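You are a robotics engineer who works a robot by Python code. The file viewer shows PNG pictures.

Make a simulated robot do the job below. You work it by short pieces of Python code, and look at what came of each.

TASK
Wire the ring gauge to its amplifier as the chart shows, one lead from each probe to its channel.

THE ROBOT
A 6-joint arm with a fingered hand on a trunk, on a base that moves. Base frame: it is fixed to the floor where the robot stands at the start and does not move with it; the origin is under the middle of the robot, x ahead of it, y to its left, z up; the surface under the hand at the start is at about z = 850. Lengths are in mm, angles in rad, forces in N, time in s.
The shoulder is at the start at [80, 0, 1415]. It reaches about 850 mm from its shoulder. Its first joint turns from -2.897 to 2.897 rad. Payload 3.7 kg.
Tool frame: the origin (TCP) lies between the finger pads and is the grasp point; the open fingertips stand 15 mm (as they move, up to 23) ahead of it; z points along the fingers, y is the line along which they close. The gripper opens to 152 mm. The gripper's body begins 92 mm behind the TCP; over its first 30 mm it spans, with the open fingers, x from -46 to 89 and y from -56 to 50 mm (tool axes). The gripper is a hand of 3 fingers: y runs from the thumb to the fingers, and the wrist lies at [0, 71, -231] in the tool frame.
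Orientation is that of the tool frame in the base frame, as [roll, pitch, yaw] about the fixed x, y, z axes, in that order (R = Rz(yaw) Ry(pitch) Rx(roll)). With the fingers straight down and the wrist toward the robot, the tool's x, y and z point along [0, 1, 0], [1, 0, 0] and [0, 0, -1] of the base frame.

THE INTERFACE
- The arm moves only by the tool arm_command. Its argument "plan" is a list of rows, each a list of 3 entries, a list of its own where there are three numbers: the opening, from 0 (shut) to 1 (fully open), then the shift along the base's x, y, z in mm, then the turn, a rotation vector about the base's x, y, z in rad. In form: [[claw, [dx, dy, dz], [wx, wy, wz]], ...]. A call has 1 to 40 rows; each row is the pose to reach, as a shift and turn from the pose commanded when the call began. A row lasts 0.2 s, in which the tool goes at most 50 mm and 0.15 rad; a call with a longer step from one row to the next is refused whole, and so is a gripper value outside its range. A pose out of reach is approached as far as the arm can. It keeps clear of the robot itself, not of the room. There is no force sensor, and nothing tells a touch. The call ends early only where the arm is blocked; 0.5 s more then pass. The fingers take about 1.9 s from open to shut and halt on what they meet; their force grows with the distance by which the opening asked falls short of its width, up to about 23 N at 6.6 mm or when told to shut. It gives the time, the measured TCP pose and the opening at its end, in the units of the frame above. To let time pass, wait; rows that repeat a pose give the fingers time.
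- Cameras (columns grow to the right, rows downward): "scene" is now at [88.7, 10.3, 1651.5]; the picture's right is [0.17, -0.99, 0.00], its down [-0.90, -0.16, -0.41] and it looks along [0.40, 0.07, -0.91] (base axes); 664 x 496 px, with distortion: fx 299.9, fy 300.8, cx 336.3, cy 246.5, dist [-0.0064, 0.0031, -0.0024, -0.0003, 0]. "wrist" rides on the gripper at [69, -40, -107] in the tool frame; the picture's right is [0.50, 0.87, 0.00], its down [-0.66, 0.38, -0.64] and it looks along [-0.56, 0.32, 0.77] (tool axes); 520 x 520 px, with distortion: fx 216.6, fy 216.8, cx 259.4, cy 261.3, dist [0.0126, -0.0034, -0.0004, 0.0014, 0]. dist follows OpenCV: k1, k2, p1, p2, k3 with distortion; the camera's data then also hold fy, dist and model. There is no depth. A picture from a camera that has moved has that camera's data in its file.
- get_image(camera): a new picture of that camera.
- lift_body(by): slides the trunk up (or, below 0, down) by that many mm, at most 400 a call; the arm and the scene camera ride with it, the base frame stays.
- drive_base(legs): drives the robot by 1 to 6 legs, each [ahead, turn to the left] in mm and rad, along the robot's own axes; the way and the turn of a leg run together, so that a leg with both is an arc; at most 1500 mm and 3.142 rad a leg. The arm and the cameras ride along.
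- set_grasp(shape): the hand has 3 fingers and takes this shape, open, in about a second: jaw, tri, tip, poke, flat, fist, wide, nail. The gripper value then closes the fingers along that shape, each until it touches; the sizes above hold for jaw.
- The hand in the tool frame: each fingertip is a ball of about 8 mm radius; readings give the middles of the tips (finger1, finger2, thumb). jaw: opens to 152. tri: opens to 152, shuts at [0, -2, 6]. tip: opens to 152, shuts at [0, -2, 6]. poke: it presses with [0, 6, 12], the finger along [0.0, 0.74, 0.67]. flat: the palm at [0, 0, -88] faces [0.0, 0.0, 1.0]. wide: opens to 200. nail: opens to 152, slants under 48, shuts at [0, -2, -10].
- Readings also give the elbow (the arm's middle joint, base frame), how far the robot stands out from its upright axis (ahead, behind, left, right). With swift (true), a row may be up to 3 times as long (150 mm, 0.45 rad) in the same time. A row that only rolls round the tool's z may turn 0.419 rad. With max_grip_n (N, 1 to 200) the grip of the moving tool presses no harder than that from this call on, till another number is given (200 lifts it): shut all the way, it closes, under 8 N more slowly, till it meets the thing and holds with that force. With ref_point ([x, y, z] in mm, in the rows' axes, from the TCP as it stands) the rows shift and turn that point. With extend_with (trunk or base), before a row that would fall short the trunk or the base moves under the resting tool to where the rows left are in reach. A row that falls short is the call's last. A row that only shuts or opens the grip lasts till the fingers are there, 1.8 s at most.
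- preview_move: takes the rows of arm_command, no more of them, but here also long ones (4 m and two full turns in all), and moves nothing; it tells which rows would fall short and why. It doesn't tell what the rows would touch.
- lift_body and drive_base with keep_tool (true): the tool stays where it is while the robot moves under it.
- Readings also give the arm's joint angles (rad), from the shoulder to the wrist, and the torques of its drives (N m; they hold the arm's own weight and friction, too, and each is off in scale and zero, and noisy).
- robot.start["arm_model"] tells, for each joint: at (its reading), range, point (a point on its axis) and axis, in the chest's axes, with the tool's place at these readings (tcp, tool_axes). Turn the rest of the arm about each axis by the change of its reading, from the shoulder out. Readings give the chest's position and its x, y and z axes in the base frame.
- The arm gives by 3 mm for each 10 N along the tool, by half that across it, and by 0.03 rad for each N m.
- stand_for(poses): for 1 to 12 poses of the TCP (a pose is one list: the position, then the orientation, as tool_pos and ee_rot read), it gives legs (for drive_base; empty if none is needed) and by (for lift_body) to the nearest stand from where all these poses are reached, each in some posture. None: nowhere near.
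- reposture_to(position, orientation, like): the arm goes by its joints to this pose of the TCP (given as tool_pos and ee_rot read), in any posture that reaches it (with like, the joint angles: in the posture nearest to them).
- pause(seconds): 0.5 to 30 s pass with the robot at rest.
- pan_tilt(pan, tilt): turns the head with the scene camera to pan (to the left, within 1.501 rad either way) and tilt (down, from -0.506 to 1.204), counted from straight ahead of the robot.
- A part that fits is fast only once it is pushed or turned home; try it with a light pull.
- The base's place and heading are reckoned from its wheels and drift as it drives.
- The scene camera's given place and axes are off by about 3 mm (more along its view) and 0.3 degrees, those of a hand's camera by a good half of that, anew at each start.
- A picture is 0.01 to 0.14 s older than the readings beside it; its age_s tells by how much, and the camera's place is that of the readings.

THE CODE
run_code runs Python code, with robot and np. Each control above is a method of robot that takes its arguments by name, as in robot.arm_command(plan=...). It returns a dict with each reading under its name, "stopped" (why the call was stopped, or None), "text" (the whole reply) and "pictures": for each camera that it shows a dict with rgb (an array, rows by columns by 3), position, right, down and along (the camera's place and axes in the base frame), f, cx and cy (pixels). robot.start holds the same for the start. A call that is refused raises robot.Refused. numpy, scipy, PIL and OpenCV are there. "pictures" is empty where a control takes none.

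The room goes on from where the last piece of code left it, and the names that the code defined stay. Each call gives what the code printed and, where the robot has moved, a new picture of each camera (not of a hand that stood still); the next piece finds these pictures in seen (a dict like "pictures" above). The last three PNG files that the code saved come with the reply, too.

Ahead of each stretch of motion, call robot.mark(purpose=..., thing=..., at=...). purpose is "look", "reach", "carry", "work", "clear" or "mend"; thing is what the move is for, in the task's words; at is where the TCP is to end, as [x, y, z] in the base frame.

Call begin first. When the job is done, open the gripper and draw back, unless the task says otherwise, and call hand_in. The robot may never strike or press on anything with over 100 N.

Request:
begin()

```text
The code runs in /workdir/runs/start0.
clock: 0.0
tool_pos: [522.5, 294.8, 1065.0]
ee_rot: [-3.138, 0.001, 1.571]
finger_gap: 151.7
shape: jaw
fingertips: [[72.5, 41.8, 5.7], [-73.5, 42.1, 5.4], [-0.4, -84.0, 6.4]]
joint angles: [-0.52, 1.356, 0.0, 0.04, 0.36, -2.002, 0.569]
joint torques: [0.29, 15.14, 1.94, 3.37, 0.6, -0.45, 0.13]
elbow: [374.6, 170.8, 1374.6]
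trunk travel left (down, up): [-775.0, 65.0]
robot x, y, heading: [0.0, 0.1, -0.003]
stands out: [655.0, 268.0, 390.0, 304.0]
chest position: [-0.2, -0.8, 1413.9]
chest axes: [[1.0, 0.0, 0.0], [0.0, 1.0, -0.0001], [0.0, 0.0001, 1.0]]
head pan, tilt: [0.171, 1.15]
at 0 s; pictures: scene, wrist
```

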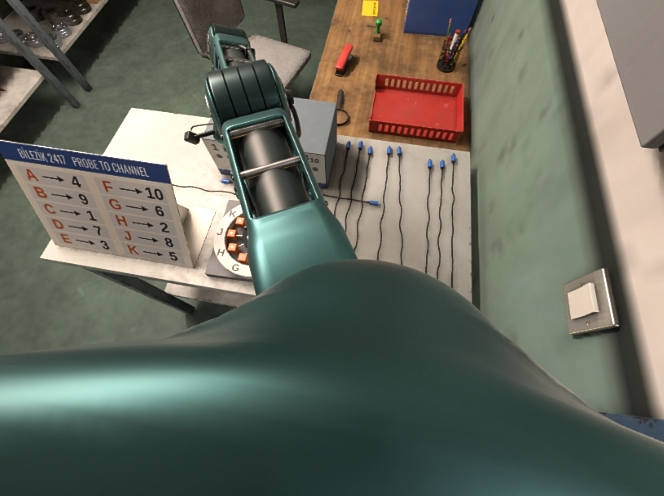

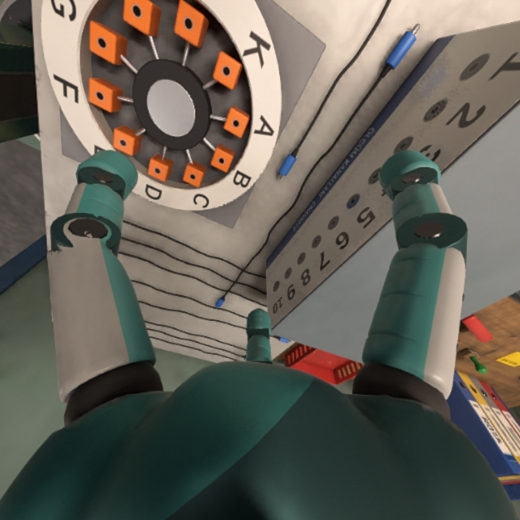

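```python
import numpy as np, cv2, json
from PIL import Image
print(robot.start.keys())
for k,v in robot.start.items():
    if k!='pictures': print(k, v)
for c,p in robot.start['pictures'].items():
    print(c, {k:(v if k!='rgb' else v.shape) for k,v in p.items()})
def crop(p, box, s, name):
    im = Image.fromarray(p['rgb']).crop(box)
    im = im.resize((int(im.width*s), int(im.height*s)), Image.BICUBIC)
    im.save(name)
S0=robot.start['pictures']['scene']; W0=robot.start['pictures']['wrist']
crop(S0,(0,90,260,320),4,'a.png')
crop(S0,(190,90,490,320),4,'b.png')
crop(W0,(0,0,520,400),2.4,'c.png')
```

```text
dict_keys(['stopped', 'text', 'clock', 'tool_pos', 'ee_rot', 'finger_gap', 'shape', 'fingertips', 'joint angles', 'joint torques', 'elbow', 'trunk travel left (down, up)', 'robot x, y, heading', 'stands out', 'chest position', 'chest axes', 'head pan, tilt', 'pictures', 'arm_model'])
stopped None
text clock: 0.0
tool_pos: [522.5, 294.8, 1065.0]
ee_rot: [-3.138, 0.001, 1.571]
finger_gap: 151.7
shape: jaw
fingertips: [[72.5, 41.8, 5.7], [-73.5, 42.1, 5.4], [-0.4, -84.0, 6.4]]
joint angles: [-0.52, 1.356, 0.0, 0.04, 0.36, -2.002, 0.569]
joint torques: [0.29, 15.14, 1.94, 3.37, 0.6, -0.45, 0.13]
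elbow: [374.6, 170.8, 1374.6]
trunk travel left (down, up): [-775.0, 65.0]
robot x, y, heading: [0.0, 0.1, -0.003]
stands out: [655.0, 268.0, 390.0, 304.0]
chest position: [-0.2, -0.8, 1413.9]
chest axes: [[1.0, 0.0, 0.0], [0.0, 1.0, -0.0001], [0.0, 0.0001, 1.0]]
head pan, tilt: [0.171, 1.15]
clock 0.0
tool_pos [522.5, 294.8, 1065.0]
ee_rot [-3.138, 0.001, 1.571]
finger_gap 151.7
shape jaw
fingertips [[72.5, 41.8, 5.7], [-73.5, 42.1, 5.4], [-0.4, -84.0, 6.4]]
joint angles [-0.52, 1.356, 0.0, 0.04, 0.36, -2.002, 0.569]
joint torques [0.29, 15.14, 1.94, 3.37, 0.6, -0.45, 0.13]
elbow [374.6, 170.8, 1374.6]
trunk travel left (down, up) [-775.0, 65.0]
robot x, y, heading [0.0, 0.1, -0.003]
stands out [655.0, 268.0, 390.0, 304.0]
chest position [-0.2, -0.8, 1413.9]
chest axes [[1.0, 0.0, 0.0], [0.0, 1.0, -0.0001], [0.0, 0.0001, 1.0]]
head pan, tilt [0.171, 1.15]
arm_model {'at': [-0.52063, 1.35595, 0.0, 0.03997, 0.35954, -2.00154, 0.56915], 'range': [[-2.86234, 2.86234], [-1.15192, 2.16421], [0.0, 0.0], [0.03491, 2.56563], [-2.86234, 2.86234], [-2.00713, 0.95993], [-3.00197, 3.00197]], 'point': [[79.9, -0.2, 98.3], [79.9, -0.2, 0.1], [166.7, 49.6, -21.8], [375.7, 169.4, -38.4], [441.9, 207.4, -87.5], [594.0, 294.6, -118.5], [548.9, 294.5, -172.0]], 'axis': [[0.0, 0.0001, -1.0], [0.4974, -0.8675, -0.0001], [0.0, 0.0, 0.0], [0.4974, -0.8675, -0.0001], [0.8543, 0.4898, -0.1739], [0.4125, -0.8425, -0.3465], [-0.644, -0.0007, -0.765]], 'slides': [False, False, False, False, False, False, False], 'tcp': [522.9, 294.4, -348.9], 'tool_axes': [[-0.0002, 1.0, -0.0007], [1.0, 0.0002, -0.0016], [-0.0016, -0.0007, -1.0]]}
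scene {'position': array([  88.7,   10.3, 1651.5]), 'right': array([ 1.701e-01, -9.854e-01,  1.000e-04]), 'down': array([-0.8999, -0.1553, -0.4076]), 'along': array([ 0.4016,  0.0692, -0.9132]), 'f': 299.9, 'cx': 336.3, 'cy': 246.5, 'fy': 300.8, 'dist': array([-0.0064,  0.0031, -0.0024, -0.0003,  0.    ]), 'model': 'radial', 'age_s': 0.046, 'rgb': (496, 664, 3)}
wrist {'position': array([ 482.2,  363.6, 1171.5]), 'right': array([ 0.8661,  0.4998, -0.0025]), 'down': array([ 0.3841, -0.6627,  0.6429]), 'along': array([ 0.3197, -0.5578, -0.7659]), 'f': 216.6, 'cx': 259.4, 'cy': 261.3, 'fy': 216.8, 'dist': array([ 0.0126, -0.0034, -0.0004,  0.0014,  0.    ]), 'model': 'radial', 'age_s': 0.017, 'rgb': (520, 520, 3)}
at 0 s; pictures: a.png, b.png, c.png
```

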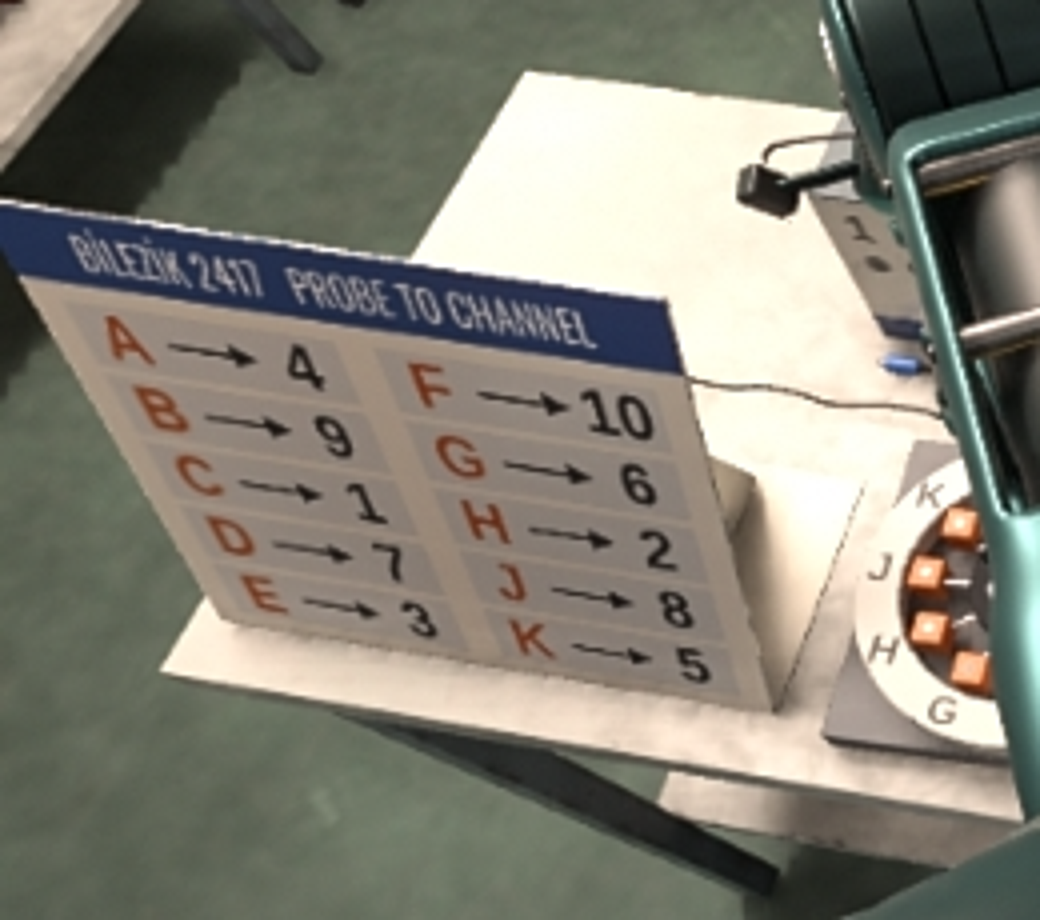

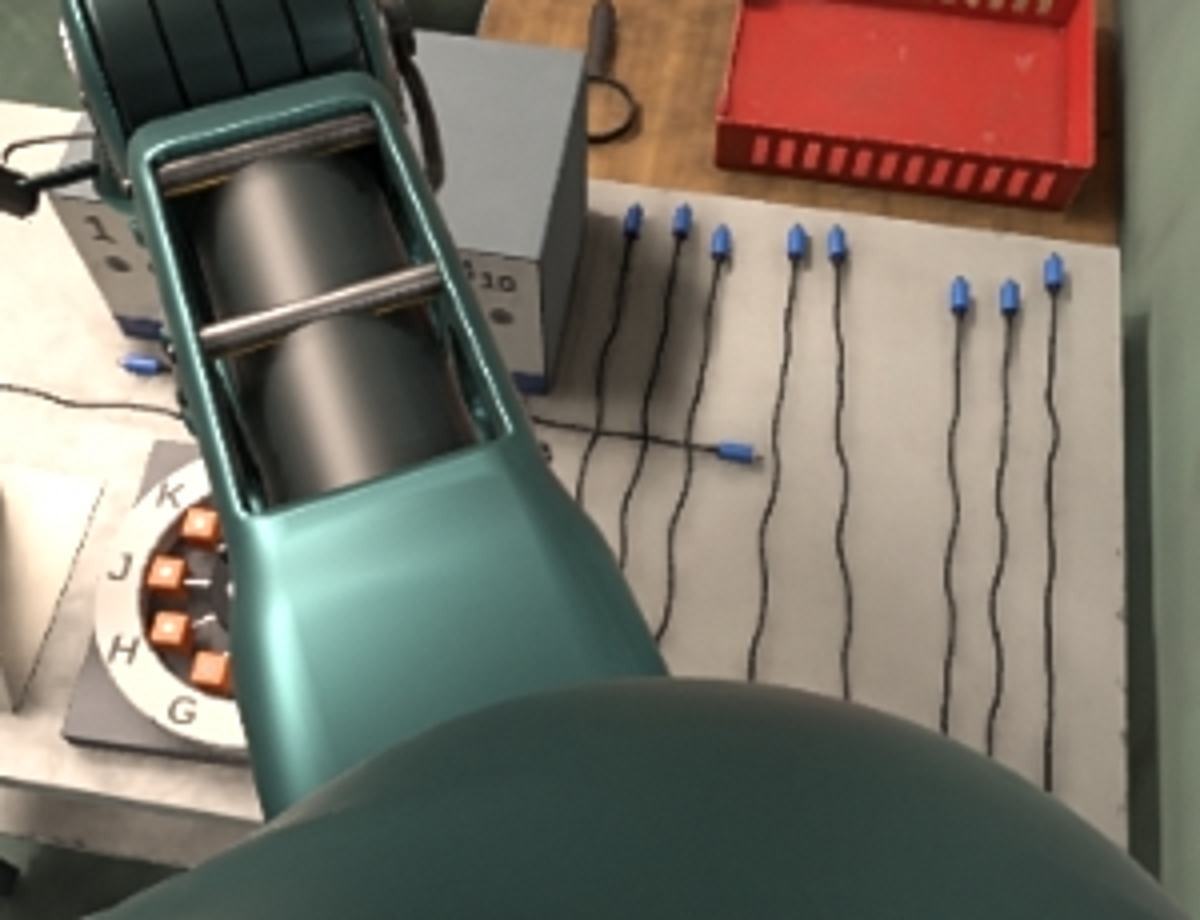

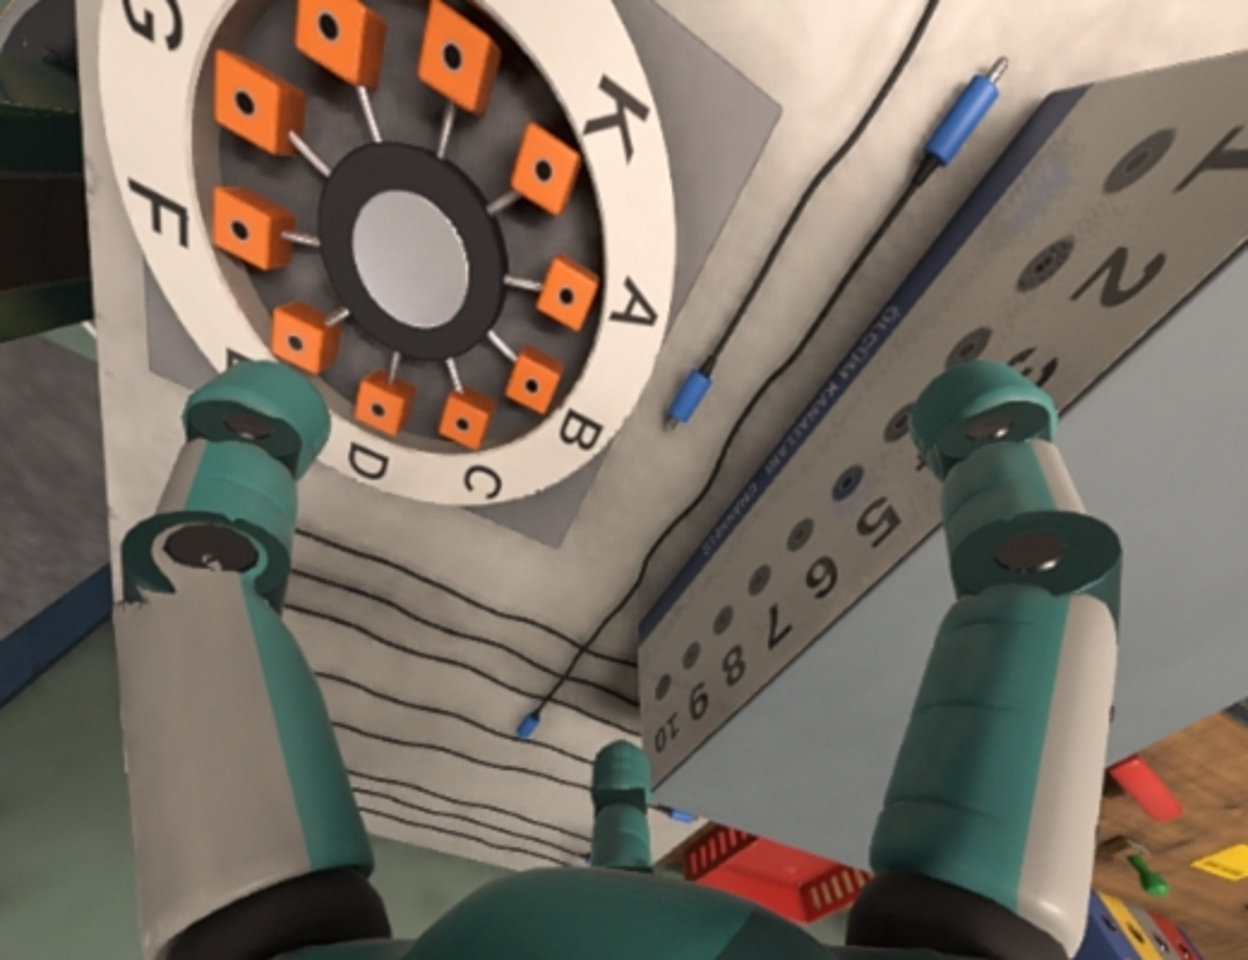

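```python
from scipy.spatial.transform import Rotation as Rot
from scipy.optimize import least_squares
np.set_printoptions(precision=2, suppress=True, linewidth=160)
def Kof(p): return np.array([[p['f'],0,p['cx']],[0,p.get('fy',p['f']),p['cy']],[0,0,1.]])
def Rof(p):
    M=np.array([p['right'],p['down'],p['along']],float).T
    u,s,vt=np.linalg.svd(M); return u@vt
def ray(p,uv):
    n=cv2.undistortPoints(np.array([[uv]],float),Kof(p),np.array(p['dist'],float))[0,0]
    d=Rof(p)@np.array([n[0],n[1],1]); return np.array(p['position'],float), d/np.linalg.norm(d)
def onz(p,uv,z):
    o,d=ray(p,uv); return o+d*(z-o[2])/d[2]
def onplane(p,uv,P0,n):
    o,d=ray(p,uv); return o+d*((np.array(P0)-o)@n)/(d@n)
def proj(p,P):
    P=np.atleast_2d(np.array(P,float)); Q=(P-p['position'])@Rof(p)
    uv,_=cv2.projectPoints(Q,np.zeros(3),np.zeros(3),Kof(p),np.array(p['dist'],float))
    return uv[:,0,:].squeeze()
def tri(obs):
    A=np.zeros((3,3));b=np.zeros(3)
    for p,uv in obs:
        o,d=ray(p,uv); M=np.eye(3)-np.outer(d,d); w=1
        A+=M;b+=M@o
    X=np.linalg.solve(A,b)
    r=least_squares(lambda X: np.concatenate([proj(p,X)-np.array(uv) for p,uv in obs]),X)
    return r.x, r.fun
def sb(u,v): return (190+(u+.5)/4-.5,90+(v+.5)/4-.5)
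def wc(u,v): return ((u+.5)/2.4-.5,(v+.5)/2.4-.5)
pairs={'K':((201,524),(543,171)),'J':((166,572),(452,56)),'H':((170,629),(329,27)),'G':((210,666),(245,103)),
 'ch1':((118,263),(1140,160)),'ch10':((502,316),(663,687)),'plugL':((145,365),(963,120)),'plugR':((737,453),(528,726)),
 'amp top R':((540,260),(655,790)),'amp bot R':((548,392),(640,640)),'amp bot L':((128,337),(1050,93)),'plate FL':((153,441),(782,106))}
for k,(a,b) in pairs.items():
    print(k,*tri([(S0,sb(*a)),(W0,wc(*b))]))
for uv in [(633,222),(682,222),(720,243),(797,243),(836,245),(960,295),(1009,298),(1053,274),(1120,250),(1128,850),(752,680),(0,778)]:
    print(uv,onz(S0,sb(*uv),855))
```

```text
K [451.8  351.74 900.08] [ 0.11 -0.05 -0.01 -0.03]
J [411.41 363.41 900.19] [ 0.55 -0.19 -0.01 -0.12]
H [371.18 348.6  896.96] [ 0.58 -0.18 -0.01 -0.12]
G [348.38 313.64 898.66] [ 0.19 -0.07 -0.01 -0.05]
ch1 [601.56 438.14 978.59] [-0.87  1.14  0.16  0.28]
ch10 [625.54 166.98 943.79] [-0.56  2.28  0.82  0.95]
plugL [590.06 448.89 876.82] [-0.43  0.28  0.04  0.12]
plugR [599.22 -18.36 855.46] [-0.48  1.37  0.67  0.85]
amp top R [634.99 137.77 998.27] [-0.26  2.31  0.84  0.87]
amp bot R [628.92 134.63 863.13] [-0.08  0.22  0.09  0.11]
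amp bot L [612.95 470.68 877.12] [-0.51  0.34  0.05  0.14]
plate FL [522.94 414.77 883.6 ] [ 0.61 -0.3  -0.04 -0.16]
(633, 222) [818.37  95.95 855.  ]
(682, 222) [825.51  54.67 855.  ]
(720, 243) [808.38  19.79 855.  ]
(797, 243) [819.49 -44.52 855.  ]
(836, 245) [822.96 -77.3  855.  ]
(960, 295) [ 787.83 -183.27  855.  ]
(1009, 298) [ 791.61 -223.46  855.  ]
(1053, 274) [ 823.03 -259.08  855.  ]
(1120, 250) [ 858.4  -314.66  855.  ]
(1128, 850) [ 339.37 -316.31  855.  ]
(752, 680) [418.73 -52.51 855.  ]
(0, 778) [258.   449.93 855.  ]
at 0 s; pictures: none, as the robot has not moved
```

```python
def crop(p, box, s, name=None, pts=None):
    im = Image.fromarray(p['rgb']).crop(box)
    im = im.resize((int(im.width*s), int(im.height*s)), Image.BICUBIC)
    a=np.array(im)
    if pts is not None:
        for q in np.atleast_2d(pts):
            c=((q[0]-box[0]+.5)*s-.5,(q[1]-box[1]+.5)*s-.5)
            cv2.circle(a,(int(round(c[0])),int(round(c[1]))),2,(0,255,0),-1)
    if name: Image.fromarray(a).save(name)
    return a
a=crop(W0,(365,10,435,90),10); b=crop(W0,(260,125,330,205),10)
Image.fromarray(np.hstack([a,b])).save('a.png')
crop(W0,(400,40,520,170),8,'b.png')
crop(W0,(70,0,270,200),5,'c.png')
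```

```text
at 0 s; pictures: a.png, b.png, c.png
```

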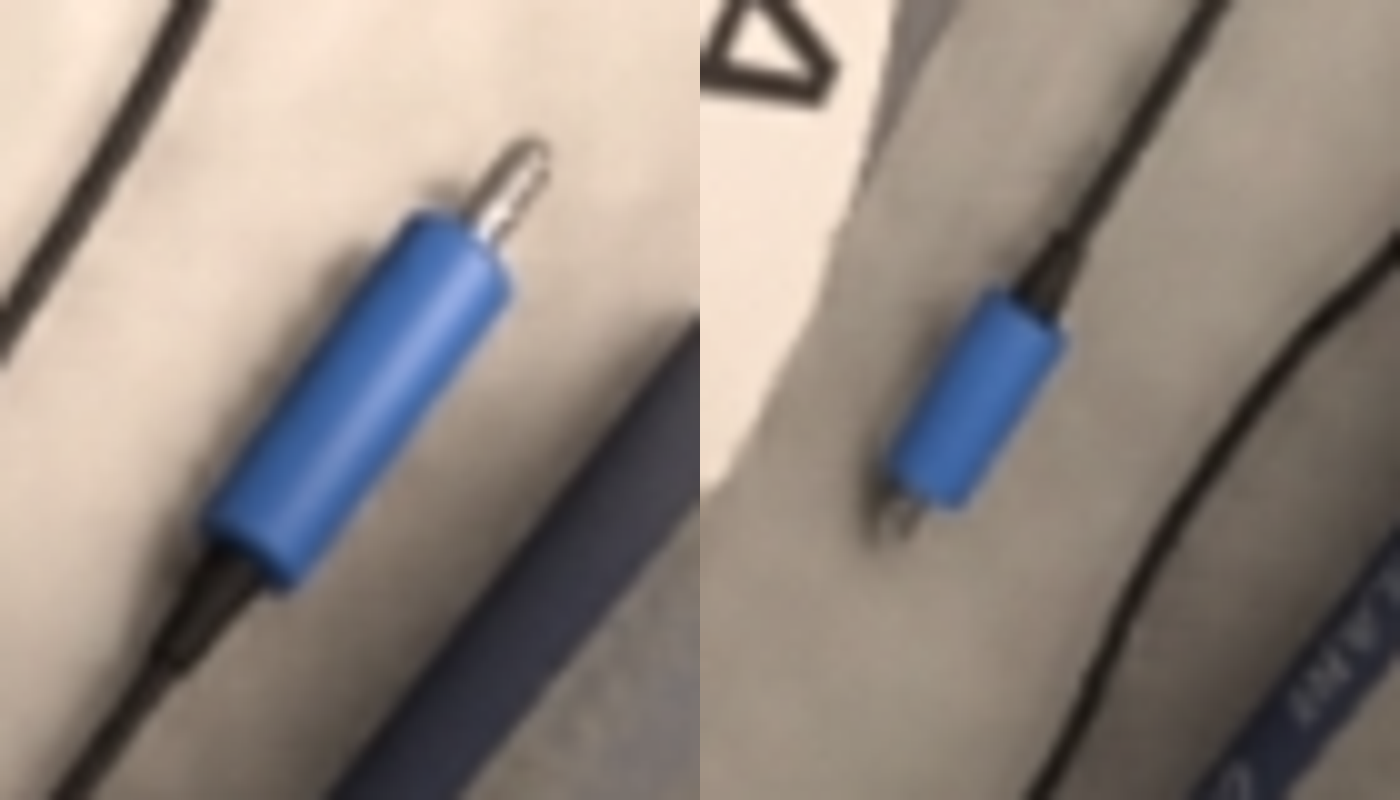

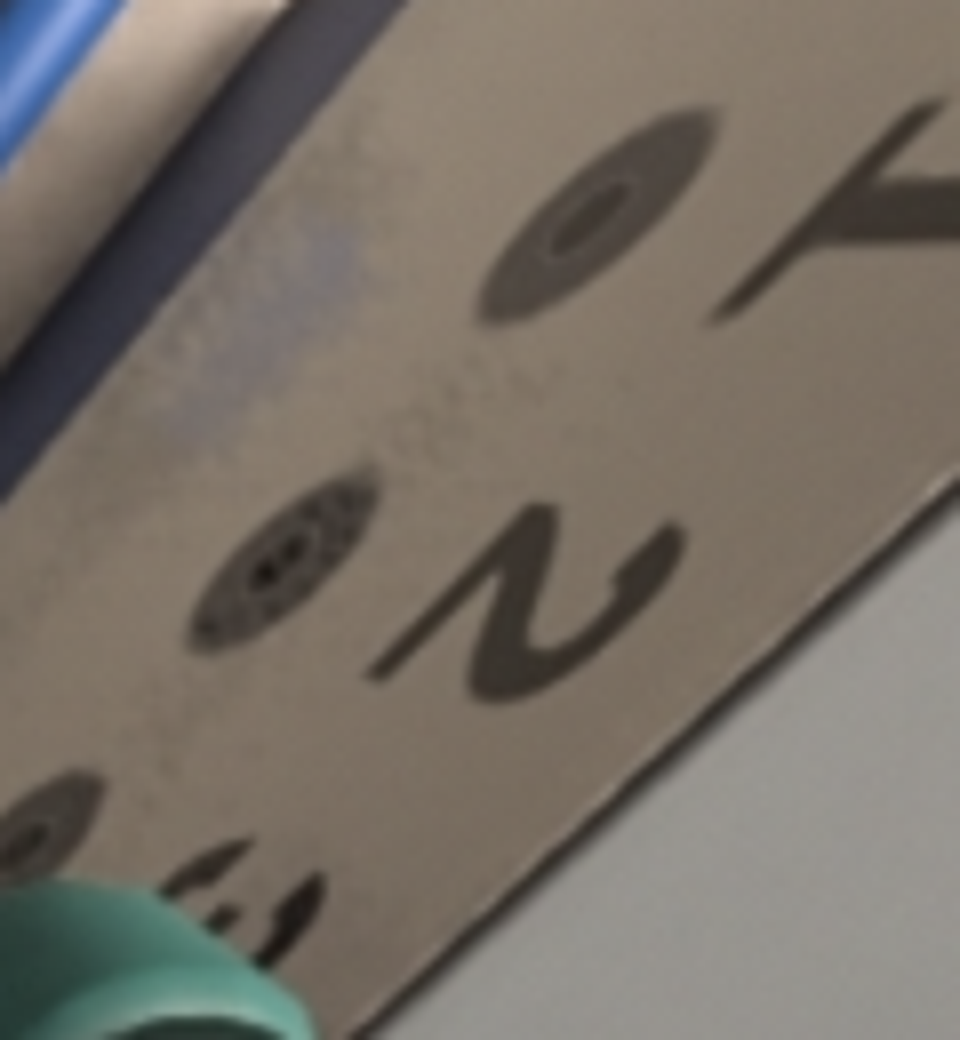

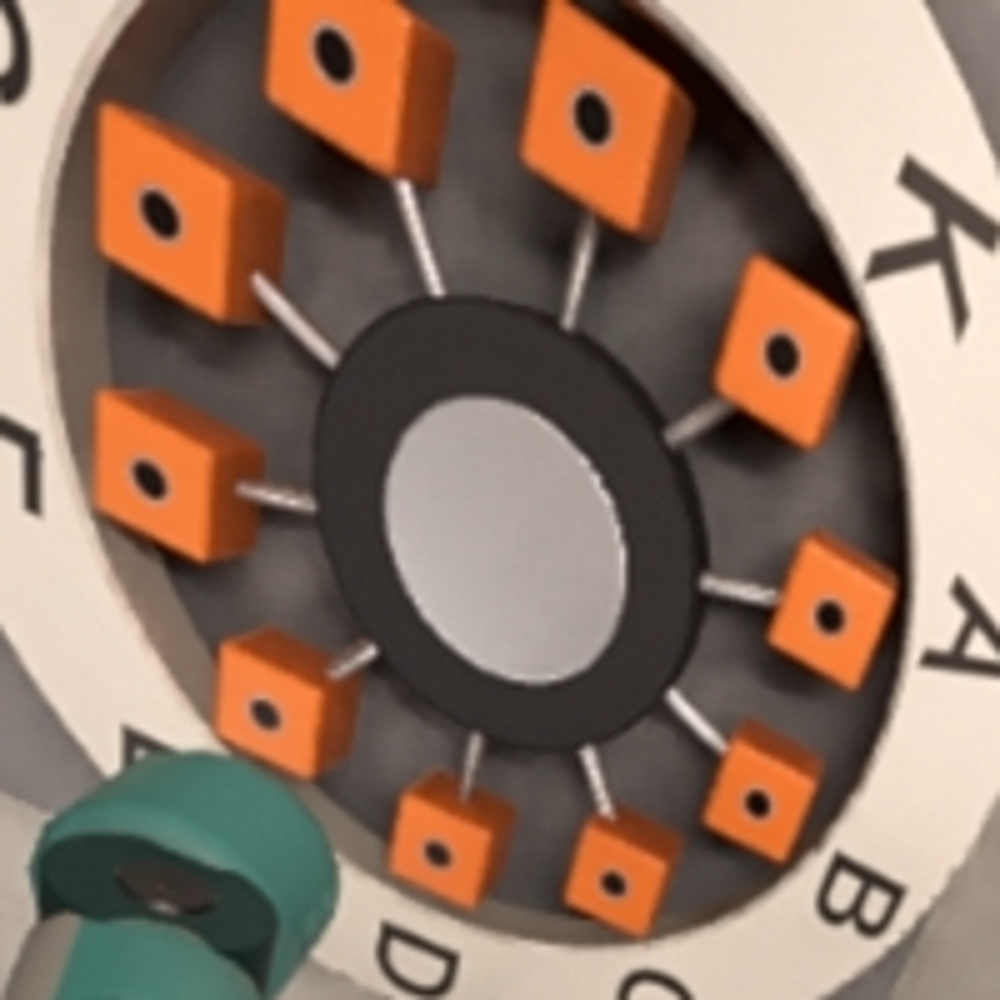

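```python
def cz(box,s,u,v): return (box[0]+(u+.5)/s-.5, box[1]+(v+.5)/s-.5)
b1=(365,10)
P={k:onz(W0,cz(b1,10,*v),856) for k,v in dict(tip=(540,145),front=(468,248),rear=(248,560),boot=(170,662),s1=(310,365),s2=(400,445),p1=(485,185),p2=(525,215)).items()}
for k,v in P.items(): print(k,v)
n=lambda a:np.linalg.norm(a)
print('pin',n(P['tip']-P['front']),'body',n(P['front']-P['rear']),'boot',n(P['rear']-P['boot']),'dia',P['s1']-P['s2'],P['p1']-P['p2'])
b2=(260,125)
print([onz(W0,cz(b2,10,u-700,v),856) for u,v in [(885,540),(922,490),(1028,315),(1065,240)]])
pr=dict(A=(829,618),B=(757,803),C=(613,883),D=(437,853),E=(265,714),F=(150,480),G=(160,214),H=(335,55),J=(593,118),K=(783,355))
for k,v in pr.items(): print(k,onz(W0,cz((70,0),5,*v),900))
print('block',[onz(W0,cz((70,0),5,*v),900) for v in [(752,257),(857,322),(812,448),(714,392)]])
# amp
print('amp bottom',[onz(W0,wc(*v),850) for v in [(1050,93),(640,640)]],[onz(S0,sb(*v),850) for v in [(128,337),(548,392)]])
print('chart',[onz(S0,cz((0,90),4,*v),850) for v in [(222,620),(777,708),(862,480),(162,668),(525,72)]])
```

```text
tip [596.86 475.34 856.  ]
front [597.01 467.34 856.  ]
rear [597.33 440.87 856.  ]
boot [596.87 431.1  856.  ]
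s1 [590.42 453.98 856.  ]
s2 [603.63 454.68 856.  ]
p1 [594.6  470.95 856.  ]
p2 [599.89 471.61 856.  ]
pin 8.00742918954427 body 26.469566925624463 boot 9.781708452362771 dia [-13.21  -0.7    0.  ] [-5.28 -0.66  0.  ]
[array([559.49, 281.61, 856.  ]), array([560.2 , 290.07, 856.  ]), array([559.79, 316.2 , 856.  ]), array([558.66, 326.07, 856.  ])]
A [477.62 318.88 900.  ]
B [479.05 277.32 900.  ]
C [455.74 242.59 900.  ]
D [416.64 228.06 900.  ]
E [376.4  239.16 900.  ]
F [350.62 271.97 900.  ]
G [348.88 313.92 900.  ]
H [372.26 348.82 900.  ]
J [411.54 363.33 900.  ]
K [451.9  352.07 900.  ]
block [array([441.63, 361.27, 900.  ]), array([461.87, 363.05, 900.  ]), array([462.43, 342.52, 900.  ]), array([442.67, 340.68, 900.  ])]
amp bottom [array([624.86, 480.58, 850.  ]), array([634.85, 125.05, 850.  ])] [array([632.91, 485.58, 850.  ]), array([638.8, 136.6, 850. ])]
chart [array([304.57, 885.98, 850.  ]), array([310.2 , 459.53, 850.  ]), array([499.8 , 461.81, 850.  ]), array([262.08, 907.94, 850.  ]), array([860.99, 911.21, 850.  ])]
at 0 s; pictures: none, as the robot has not moved
```

```python
def Rtool(r): return Rot.from_euler('xyz',r['ee_rot']).as_matrix()
def tips(r): return np.array(r['tool_pos'])+np.array(r['fingertips'])@Rtool(r).T
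st=robot.start
uv=proj(W0,tips(st)); print(uv)
a=crop(W0,(340,130,490,420),4,pts=uv[0]); b=crop(W0,(30,130,180,420),4,pts=uv[2]); c=crop(W0,(225,295,300,375),8,pts=uv[1])
cc=np.zeros((a.shape[0],c.shape[1],3),np.uint8); cc[:c.shape[0]]=c
Image.fromarray(np.hstack([b,cc,a])).save('a.png')
AM=st['arm_model']
JI=[0,1,3,4,5,6]
q0=np.array(AM['at'])[JI]; RNG=np.array(AM['range'])[JI]; JP=np.array(AM['point'])[JI]; JA=np.array(AM['axis'])[JI]; JA/=np.linalg.norm(JA,axis=1)[:,None]
T0p=np.array(AM['tcp']); T0R=np.array(AM['tool_axes']).T
def rodr(a,t):
    K=np.array([[0,-a[2],a[1]],[a[2],0,-a[0]],[-a[1],a[0],0]]); return np.eye(3)+np.sin(t)*K+(1-np.cos(t))*K@K
def fk(q,H=1414.,full=False):
    R=np.eye(3);t=np.array([0,0,H]);pts=[];axs=[]
    for i in range(6):
        pts.append(R@JP[i]+t);axs.append(R@JA[i])
        Ri=rodr(JA[i],q[i]-q0[i]); t=t+R@(JP[i]-Ri@JP[i]); R=R@Ri
    if full: return R@T0p+t,R@T0R,np.array(pts),np.array(axs)
    return R@T0p+t,R@T0R
def ik(p,R,q,H=1414.,lim=True,it=60):
    q=np.array(q,float)
    for k in range(it):
        P,Rq,pts,axs=fk(q,H,True)
        e=np.r_[(p-P)/300,Rot.from_matrix(R@Rq.T).as_rotvec()]
        if np.linalg.norm(e)<1e-4: break
        J=np.vstack([np.cross(axs,P-pts).T/300,axs.T])
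        dq=J.T@np.linalg.solve(J@J.T+1e-3*np.eye(6),e)
        dq*=min(1,0.4/np.abs(dq).max()); q+=dq
        if lim: q=np.clip(q,RNG[:,0],RNG[:,1])
    return q,np.linalg.norm(e)
def allik(p,R,H):
    out=[]
    az=-np.arctan2(p[1],p[0]-80)
    for r in (-2.4,-1.2,0,1.2,2.4):
      for w in (-1.2,0.5):
        for l in (-2,0,2):
            q,e=ik(p,R,[az,1.2,0.8,r,w,l],H)
            if e<1e-3 and not any(np.abs(q-o).max()<0.05 for o in out): out.append(q)
    return out
UD={'P1':np.array([0,-1,0.]),'P3':np.array([np.sqrt(3)/2,.5,0]),'P2':np.array([-np.sqrt(3)/2,.5,0])}
Z=np.array([0,0,1.])
def graspR(a,nn,th,P):
    a=np.array(a,float);nn=np.array(nn,float)
    z=a*np.sin(th)-nn*np.cos(th);u=a*np.cos(th)+nn*np.sin(th)
    ut=UD[P]; return np.array([u,np.cross(z,u),z]).T@np.array([ut,np.cross(Z,ut),Z])
def az(d): d=np.radians(d); return np.array([np.cos(d),np.sin(d),0])
print(fk(q0,1413.9,True))
th=np.radians(47)
cases={'near y60':((330,70,860),az(180),Z),'near y-250':((330,-250,860),az(180),Z),
'probe':((420,290,922),-Z,az(180)),'probe n210':((420,290,922),-Z,az(220)),'far':((740,0,860),az(-20),Z),'far2':((700,-150,860),az(-40),Z),'amp1':((605,455,945),az(0),Z),'amp10':((615,160,945),az(0),Z),
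'XR':((599,-10,860),az(-90),Z),'Y':((560,310,860),az(-90),Z),'XL':((560,50,860),az(90),Z)}
for k,(p,a,nn) in cases.items():
    for Pn in ('P1','P3'):
        for H in (1414,1300):
            print(k,Pn,H,allik(np.array(p,float),graspR(a,nn,th,Pn),H))
```

```text
[[404.58 175.59]
 [260.02 322.43]
 [117.9  176.16]]
(array([ 522.9,  294.4, 1065. ]), array([[-0.,  1., -0.],
       [ 1.,  0., -0.],
       [-0., -0., -1.]]), array([[  79.9,   -0.2, 1512.2],
       [  79.9,   -0.2, 1414. ],
       [ 375.7,  169.4, 1375.5],
       [ 441.9,  207.4, 1326.4],
       [ 594. ,  294.6, 1295.4],
       [ 548.9,  294.5, 1241.9]]), array([[ 0.  ,  0.  , -1.  ],
       [ 0.5 , -0.87, -0.  ],
       [ 0.5 , -0.87, -0.  ],
       [ 0.85,  0.49, -0.17],
       [ 0.41, -0.84, -0.35],
       [-0.64, -0.  , -0.77]]))
near y60 P1 1414 []
near y60 P1 1300 []
near y60 P3 1414 [array([-0.32,  0.39,  1.06, -0.48, -1.98, -2.1 ])]
near y60 P3 1300 []
near y-250 P1 1414 []
near y-250 P1 1300 []
near y-250 P3 1414 [array([ 0.45,  0.47,  0.91, -0.71, -1.5 , -2.7 ])]
near y-250 P3 1300 []
probe P1 1414 [array([-0.89,  0.23,  1.65, -0.04, -1.86,  0.88])]
probe P1 1300 []
probe P3 1414 [array([-1.15,  0.26,  1.34, -1.22, -1.78, -0.85])]
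probe P3 1300 [array([-1.15,  0.3 ,  1.72, -1.34, -1.9 , -1.26])]
probe n210 P1 1414 [array([-0.71,  0.14,  1.78, -0.  , -1.87,  0.01])]
probe n210 P1 1300 []
probe n210 P3 1414 [array([-0.94, -0.08,  1.77, -1.06, -0.98, -1.3 ])]
probe n210 P3 1300 [array([-0.94, -0.01,  2.14, -0.87, -1.23, -1.7 ])]
far P1 1414 []
far P1 1300 [array([-0.16,  0.54,  0.94, -1.63, -0.51, -1.47]), array([-0.16,  0.54,  0.94,  1.51,  0.51,  1.67])]
far P3 1414 []
far P3 1300 [array([ 0.02,  0.67,  0.99,  0.48, -1.12,  1.04])]
far2 P1 1414 []
far2 P1 1300 [array([ 0.02,  0.5 ,  1.  , -1.57, -0.67, -1.53]), array([0.02, 0.5 , 1.  , 1.57, 0.67, 1.61])]
far2 P3 1414 []
far2 P3 1300 [array([ 0.22,  0.58,  1.15,  0.38, -1.13,  1.22])]
amp1 P1 1414 []
amp1 P1 1300 [array([-0.98,  0.95,  0.45, -1.62, -0.98, -1.4 ])]
amp1 P3 1414 []
amp1 P3 1300 [array([-0.8 ,  0.87,  0.9 ,  0.16, -1.09,  1.57])]
amp10 P1 1414 [array([-0.47,  0.18,  1.4 , -1.44, -0.47, -1.69]), array([-0.47,  0.18,  1.4 ,  1.7 ,  0.47,  1.45])]
amp10 P1 1300 [array([-0.47,  0.21,  1.8 , -0.82, -0.66, -2.42]), array([-0.47,  0.2 ,  1.8 ,  2.32,  0.66,  0.73])]
amp10 P3 1414 [array([-0.25,  0.32,  1.49,  0.49, -1.29,  1.03])]
amp10 P3 1300 [array([-0.25,  0.42,  1.78,  0.47, -1.64,  1.21])]
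XR P1 1414 []
XR P1 1300 []
XR P3 1414 [array([-0.29,  0.72,  0.43,  2.39,  0.78, -0.04])]
XR P3 1300 [array([-0.29,  0.57,  1.18, -0.53, -1.27,  2.69])]
Y P1 1414 []
Y P1 1300 []
Y P3 1414 []
Y P3 1300 []
XL P1 1414 []
XL P1 1300 []
XL P3 1414 []
XL P3 1300 [array([ 0.17,  1.  ,  0.32,  0.26, -1.98, -0.93]), array([ 0.17,  1.07,  0.15,  0.26, -1.88, -0.95])]
at 0 s; pictures: a.png
```

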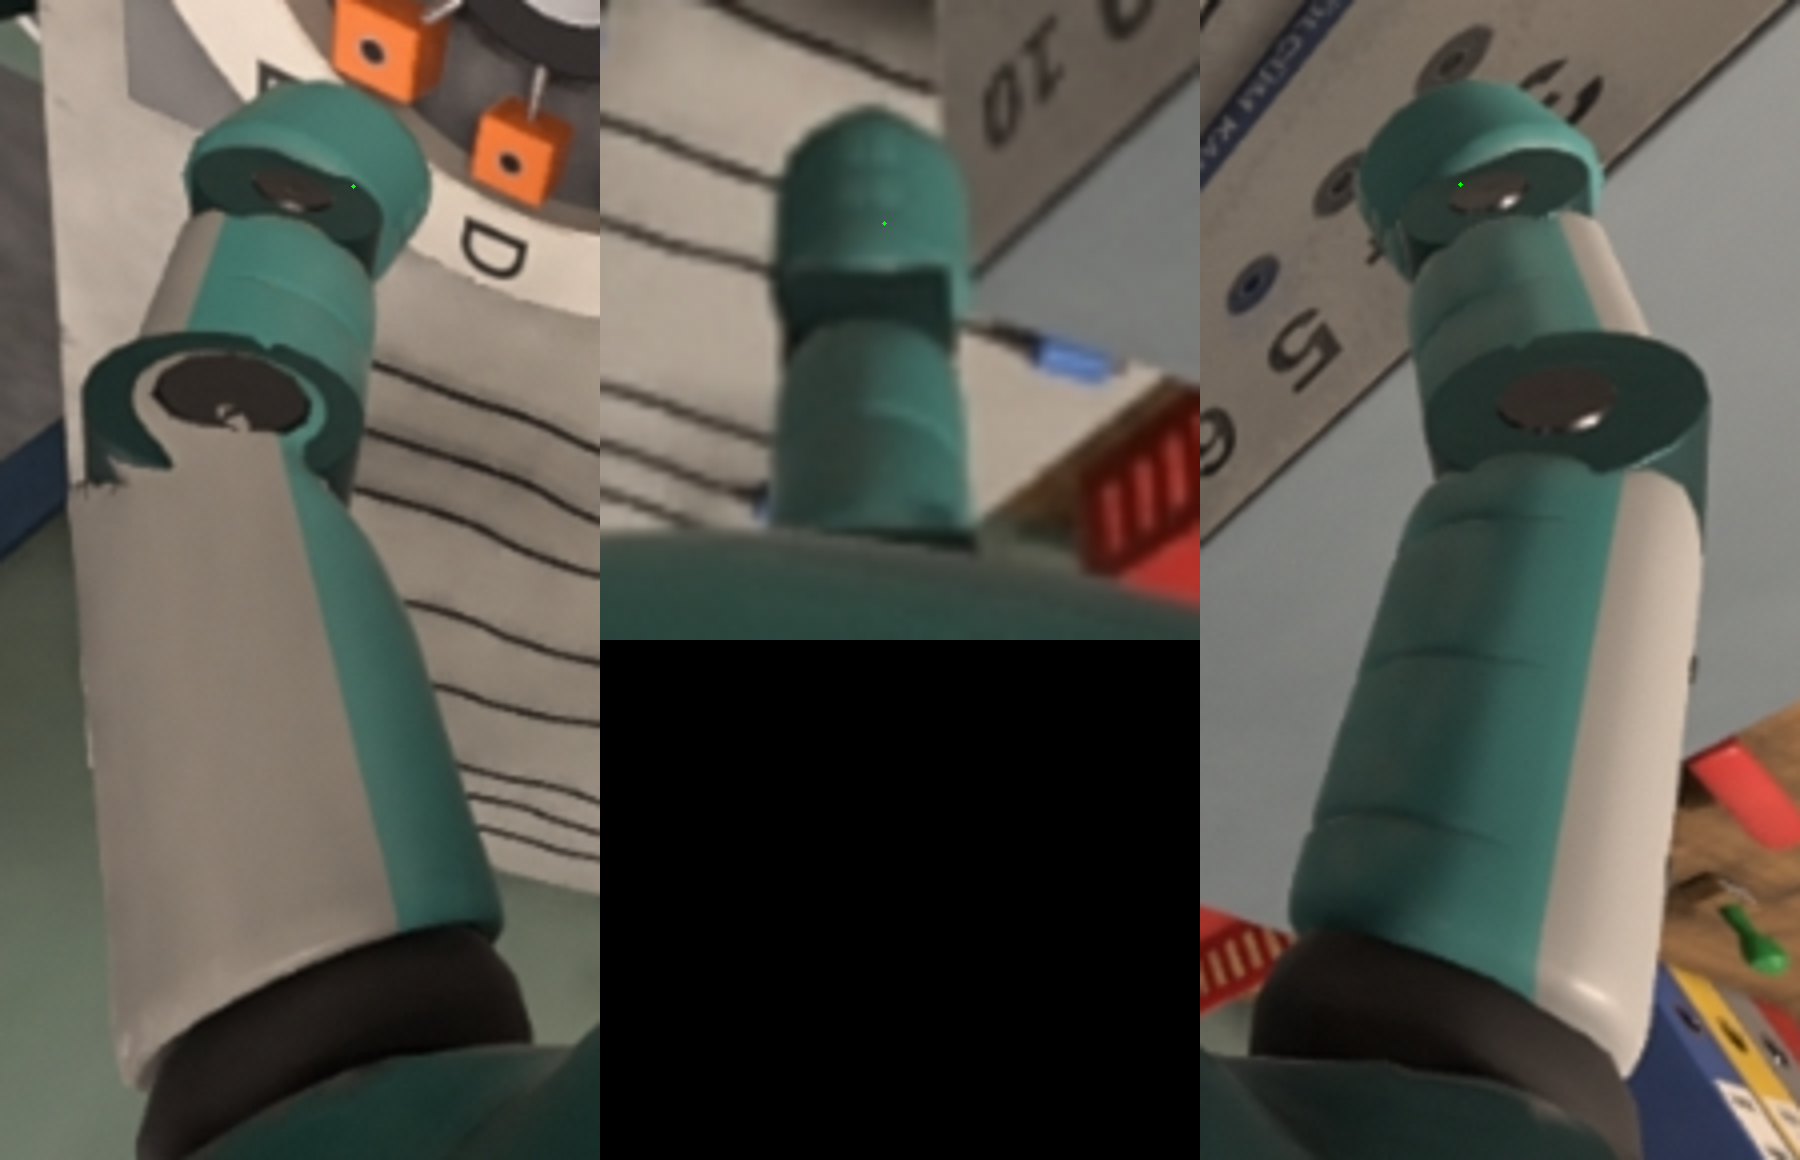

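```python
SH=JP[1].copy(); EL=JP[2].copy(); WR=JP[4].copy()
e0=np.array([WR[0]-SH[0],WR[1]-SH[1],0]); e0/=np.linalg.norm(e0)
pl=lambda v: np.array([v@e0,v[2]])
U0=pl(EL-SH);F0=pl(WR-EL);L1=np.linalg.norm(U0);L2=np.linalg.norm(F0)
aU0=np.arctan2(U0[1],U0[0]);aF0=np.arctan2(F0[1],F0[0]); az0=np.arctan2(e0[1],e0[0])
WT=T0R.T@(WR-T0p); print(L1,L2,aU0,aF0,WT)
wrap=lambda x:(x+np.pi)%(2*np.pi)-np.pi
def ang(ax,a,b):
    a=a-ax*(a@ax);b=b-ax*(b@ax); return np.arctan2(ax@np.cross(a,b),a@b)
def aik(p,R,H,br=-1):
    w=np.array(p)+R@WT-np.array([SH[0],SH[1],H+SH[2]])
    a1=np.arctan2(w[1],w[0]); r=np.hypot(w[0],w[1]); d=np.hypot(r,w[2])
    if d>L1+L2: return None,(L1+L2-d)/100
    aU=np.arctan2(w[2],r)+np.arccos(np.clip((L1*L1+d*d-L2*L2)/(2*L1*d),-1,1))
    aF=np.arctan2(w[2]-L1*np.sin(aU),r-L1*np.cos(aU))
    q=q0.copy(); q[0]=q0[0]-(a1-az0); q[1]=q0[1]+(aU-aU0); q[2]=q0[2]-((aF-aU)-(aF0-aU0))*SG
    R3=rodr(JA[0],q[0]-q0[0])@rodr(JA[1],q[1]-q0[1])@rodr(JA[2],q[2]-q0[2])
    M=R3.T@R@T0R.T; t=M@JA[5]
    q[4]=br*np.arccos(np.clip(t@JA[3],-1,1))
    v=rodr(JA[4],q[4]-q0[4])@JA[5]
    q[3]=wrap(q0[3]+ang(JA[3],v,t))
    M2=(rodr(JA[3],q[3]-q0[3])@rodr(JA[4],q[4]-q0[4])).T@M
    q[5]=wrap(q0[5]+ang(JA[5],JA[4],M2@JA[4]))
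    m=min((q-RNG[:,0]).min(),(RNG[:,1]-q).min())
    return q,m
for SG in (1,-1):
    qq=np.array([-0.3,0.8,0.9,0.5,-1.2,1.0]); p,R=fk(qq,1350.); print(SG,aik(p,R,1350.))
```

```text
343.1385284215054 264.0945658041382 -0.11243633592381704 -0.3081543543304395 [   0.02   70.73 -230.51]
1 (array([-0.3 ,  1.37,  0.51,  0.47, -1.36,  1.09]), np.float64(0.47359975110546215))
-1 (array([-0.3 ,  1.37, -0.43,  0.91, -0.6 ,  0.38]), np.float64(-0.46347975110546213))
at 0 s; pictures: none, as the robot has not moved
```

```python
def aik(p,R,H,br=-1):
    w=np.array(p)+R@WT-np.array([SH[0],SH[1],H+SH[2]])
    a1=np.arctan2(w[1],w[0]); r=np.hypot(w[0],w[1]); d=np.hypot(r,w[2])
    if d>L1+L2: return None,(L1+L2-d)/100
    aU=np.arctan2(w[2],r)-np.arccos(np.clip((L1*L1+d*d-L2*L2)/(2*L1*d),-1,1))
    aF=np.arctan2(w[2]-L1*np.sin(aU),r-L1*np.cos(aU))
    q=q0.copy(); q[0]=q0[0]-(a1-az0); q[1]=q0[1]+(aU-aU0); q[2]=q0[2]+((aF-aU)-(aF0-aU0))
    R3=rodr(JA[0],q[0]-q0[0])@rodr(JA[1],q[1]-q0[1])@rodr(JA[2],q[2]-q0[2])
    M=R3.T@R@T0R.T; t=M@JA[5]
    q[4]=br*np.arccos(np.clip(t@JA[3],-1,1))
    v=rodr(JA[4],q[4]-q0[4])@JA[5]
    q[3]=wrap(q0[3]+ang(JA[3],v,t))
    M2=(rodr(JA[3],q[3]-q0[3])@rodr(JA[4],q[4]-q0[4])).T@M
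    q[5]=wrap(q0[5]+ang(JA[5],JA[4],M2@JA[4]))
    m=min((q-RNG[:,0]).min(),(RNG[:,1]-q).min(),(L1+L2-d)/100+0.05)
    return q,m
qq=np.array([-0.3,0.8,0.9,0.5,-1.2,1.0]); p,R=fk(qq,1350.); print(aik(p,R,1350.))
Hs=np.arange(1150,1480,10.)
def hr(p,R,mm=0.03):
    ok=[H for H in Hs if aik(np.array(p,float),R,H)[1]>mm]
    return '%4d-%4d'%(ok[0],ok[-1]) if ok else '    -    '
for thd in (38,48):
  for Pn in ('P3','P1'):
    print('theta',thd,Pn); azs=list(range(-180,180,30)); print(' '*12,' '.join('%9d'%a for a in azs))
    for p in [(330,70),(330,-100),(330,-250),(450,50),(450,-150),(560,310),(560,450),(600,-10),(600,-150),(720,0),(720,-150),(810,50),(810,-230)]:
        print('%12s'%str(p),' '.join(hr((*p,865),graspR(az(a),Z,np.radians(thd),Pn)) for a in azs))
print('probe')
for Pn in ('P3','P1'):
    for p in [(478,319),(350,314),(411,363),(416,228)]:
        print(Pn,'%9s'%str(p),' '.join(hr((*p,922),graspR(-Z,az(a),np.radians(50),Pn)) for a in azs))
print('amp')
for Pn in ('P3','P1'):
    for p in [(605,455),(610,300),(615,155)]:
        print(Pn,'%9s'%str(p),' '.join(hr((*p,945),graspR(az(0),rodr(az(0),np.radians(a))@Z,np.radians(50),Pn)) for a in (-60,-30,0,30,60)))
```

```text
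-         -         -         -     1150-1260 1150-1350 1150-1350 1150-1260     -         -         -    
  (600, -10)     -     1150-1180 1150-1350 1150-1440 1150-1470 1150-1470 1230-1470 1330-1450 1340-1350     -         -         -    
 (600, -150)     -     1160-1210 1150-1300 1150-1460 1150-1470 1170-1470 1270-1460 1330-1370     -         -         -         -    
    (720, 0)     -         -         -     1150-1210 1150-1350 1150-1390 1150-1360 1160-1240     -         -         -         -    
 (720, -150)     -         -         -     1150-1240 1150-1350 1150-1360 1150-1280     -         -         -         -         -    
   (810, 50)     -         -         -         -         -         -         -         -         -         -         -         -    
 (810, -230)     -         -         -         -         -         -         -         -         -         -         -         -    
theta 38 P1
                  -180      -150      -120       -90       -60       -30         0        30        60        90       120       150
   (330, 70)     -         -         -         -     1450-1470 1190-1470 1250-1470 1250-1470 1190-1470 1440-1470     -         -    
 (330, -100)     -         -         -     1150-1470 1200-1470 1250-1470 1240-1470 1150-1470 1470-1470     -         -         -    
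 (330, -250)     -         -     1150-1470 1150-1470 1200-1470 1200-1470 1150-1470 1150-1470     -         -         -         -    
   (450, 50)     -         -         -     1410-1410 1150-1470 1150-1470 1190-1470 1170-1470 1150-1470 1310-1460     -         -    
 (450, -150)     -         -         -     1150-1470 1150-1470 1160-1470 1150-1470 1150-1470 1150-1440     -         -         -    
  (560, 310)     -         -         -         -         -     1150-1320 1150-1440 1300-1450 1150-1450 1150-1350     -         -    
  (560, 450)     -         -         -         -         -         -     1150-1290 1150-1390 1150-1380 1150-1270     -         -    
  (600, -10)     -         -         -     1150-1250 1150-1400 1150-1470 1390-1440 1150-1470 1150-1400 1170-1230     -         -    
 (600, -150)     -         -         -     1150-1310 1150-1430 1150-1470 1150-1470 1150-1430 1150-1300     -         -         -    
    (720, 0)     -         -         -         -     1150-1210 1150-1370     -     1150-1370 1150-1210     -         -         -    
 (720, -150)     -         -         -         -     1150-1270 1150-1380 1150-1390 1150-1290     -         -         -         -    
   (810, 50)     -         -         -         -         -     1150-1180 1160-1290 1150-1230     -         -         -         -    
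 (810, -230)     -         -         -         -         -     1150-1200 1150-1180     -         -         -         -         -    
theta 48 P3
                  -180      -150      -120       -90       -60       -30         0        30        60        90       120       150
   (330, 70) 1420-1470 1380-1470 1330-1470 1250-1470 1200-1450 1270-1470 1290-1470 1340-1470 1460-1470     -         -     1450-1470
 (330, -100) 1370-1470 1360-1470 1230-1340 1220-1470 1280-1470 1280-1470 1380-1470 1470-1470     -     1470-1470 1440-1470 1410-1470
 (330, -250) 1320-1460 1190-1470 1170-1470 1190-1470 1220-1470 1310-1470 1430-1470 1450-1470 1420-1430 1380-1380 1350-1370 1320-1400
   (450, 50) 1320-1340 1290-1390 1350-1460 1170-1380 1160-1470 1180-1470 1210-1470 1340-1470 1430-1470 1430-1460 1390-1390 1340-1340
 (450, -150) 1260-1350 1340-1430 1150-1380 1150-1470 1160-1470 1200-1470 1330-1470 1420-1470 1410-1430 1350-1350     -     1280-1290
  (560, 310)     -         -         -         -     1150-1310 1150-1440 1150-1470 1150-1470 1230-1410 1250-1260     -         -    
  (560, 450)     -         -         -         -         -     1150-1250 1150-1370 1150-1380 1150-1310     -         -         -    
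  (600, -10)     -         -         -     1150-1390 1150-1470 1150-1470 1170-1470 1290-1450 1320-1340     -         -         -    
 (600, -150)     -         -     1150-1260 1150-1440 1150-1470 1150-1470 1220-1470 1310-1380     -         -         -         -    
    (720, 0)     -         -         -     1150-1150 1150-1350 1150-1410 1150-1390 1150-1280     -         -         -         -    
 (720, -150)     -         -         -     1150-1220 1150-1360 1150-1390 1150-1330     -         -         -         -         -    
   (810, 50)     -         -         -         -         -     1150-1230 1150-1210     -         -         -         -         -    
 (810, -230)     -         -         -         -         -         -         -         -         -         -         -         -    
theta 48 P1
                  -180      -150      -120       -90       -60       -30         0        30        60        90       120       150
   (330, 70)     -         -         -         -         -     1150-1470 1220-1470 1220-1470 1150-1470     -         -         -    
 (330, -100)     -         -         -     1150-1470 1170-1470 1220-1470 1210-1470 1150-1470     -         -         -         -    
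 (330, -250)     -         -     1150-1450 1150-1470 1180-1470 1180-1470 1150-1470 1150-1450     -         -         -         -    
   (450, 50)     -         -         -         -     1150-1450 1150-1470 1170-1470 1150-1470 1150-1470 1150-1410     -         -    
 (450, -150)     -         -         -     1150-1440 1150-1470 1150-1470 1150-1470 1150-1470 1150-1390     -         -         -    
  (560, 310)     -         -         -         -         -     1150-1290 1150-1410 1230-1390 1150-1430 1150-1320     -         -    
  (560, 450)     -         -         -         -         -         -     1150-1270 1150-1370 1150-1370 1150-1250     -         -    
  (600, -10)     -         -         -     1150-1200 1150-1370 1150-1460 1310-1370 1150-1460 1150-1360 1180-1180     -         -    
 (600, -150)     -         -         -     1150-1270 1150-1410 1150-1470 1150-1470 1150-1400 1150-1250     -         -         -    
    (720, 0)     -         -         -         -     1150-1190 1150-1350     -     1150-1350 1150-1190     -         -         -    
 (720, -150)     -         -         -         -     1150-1250 1150-1370 1150-1370 1150-1280     -         -         -         -    
   (810, 50)     -         -         -         -         -     1150-1190 1150-1280 1150-1230     -         -         -         -    
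 (810, -230)     -         -         -         -         -     1150-1210 1150-1190     -         -         -         -         -    
probe
P3 (478, 319) 1150-1470 1150-1470 1150-1470 1150-1470 1210-1470 1150-1330     -         -         -         -         -         -    
P3 (350, 314) 1410-1470 1150-1470 1190-1470 1150-1470 1150-1470 1180-1470 1330-1400     -         -         -         -         -    
P3 (411, 363) 1290-1470 1150-1470 1150-1470 1150-1470 1270-1470 1150-1410 1190-1220     -         -         -         -         -    
P3 (416, 228) 1160-1470 1160-1470 1210-1470 1150-1470 1240-1470 1180-1460     -         -         -         -         -         -    
P1 (478, 319) 1370-1470 1380-1470 1380-1470 1350-1470 1310-1470 1250-1390 1160-1300     -     1150-1240 1200-1340 1280-1430 1330-1470
P1 (350, 314) 1400-1470 1410-1470 1410-1470 1410-1470 1390-1470 1370-1470 1340-1470 1310-1470     -     1330-1470 1360-1470 1380-1470
P1 (411, 363) 1370-1470 1390-1470 1390-1470 1370-1470 1340-1470 1300-1450 1240-1380 1180-1310 1170-1310 1220-1360 1290-1440 1340-1470
P1 (416, 228) 1410-1470 1420-1470 1410-1470 1400-1470 1380-1470 1360-1470 1330-1470     -     1320-1470 1350-1470 1380-1470 1400-1470
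amp
P3 (605, 455)     -         -     1150-1390 1150-1420 1150-1370
P3 (610, 300) 1150-1300 1150-1460 1150-1470 1150-1470 1150-1440
P3 (615, 155) 1220-1460 1230-1470 1170-1470 1150-1470 1150-1450
P1 (605, 455)     -     1150-1180 1150-1300 1150-1350 1150-1360
P1 (610, 300) 1210-1350 1150-1410 1150-1460 1150-1470 1150-1460
P1 (615, 155) 1150-1450 1230-1470 1150-1470 1150-1470 1150-1470
at 0 s; pictures: none, as the robot has not moved
```

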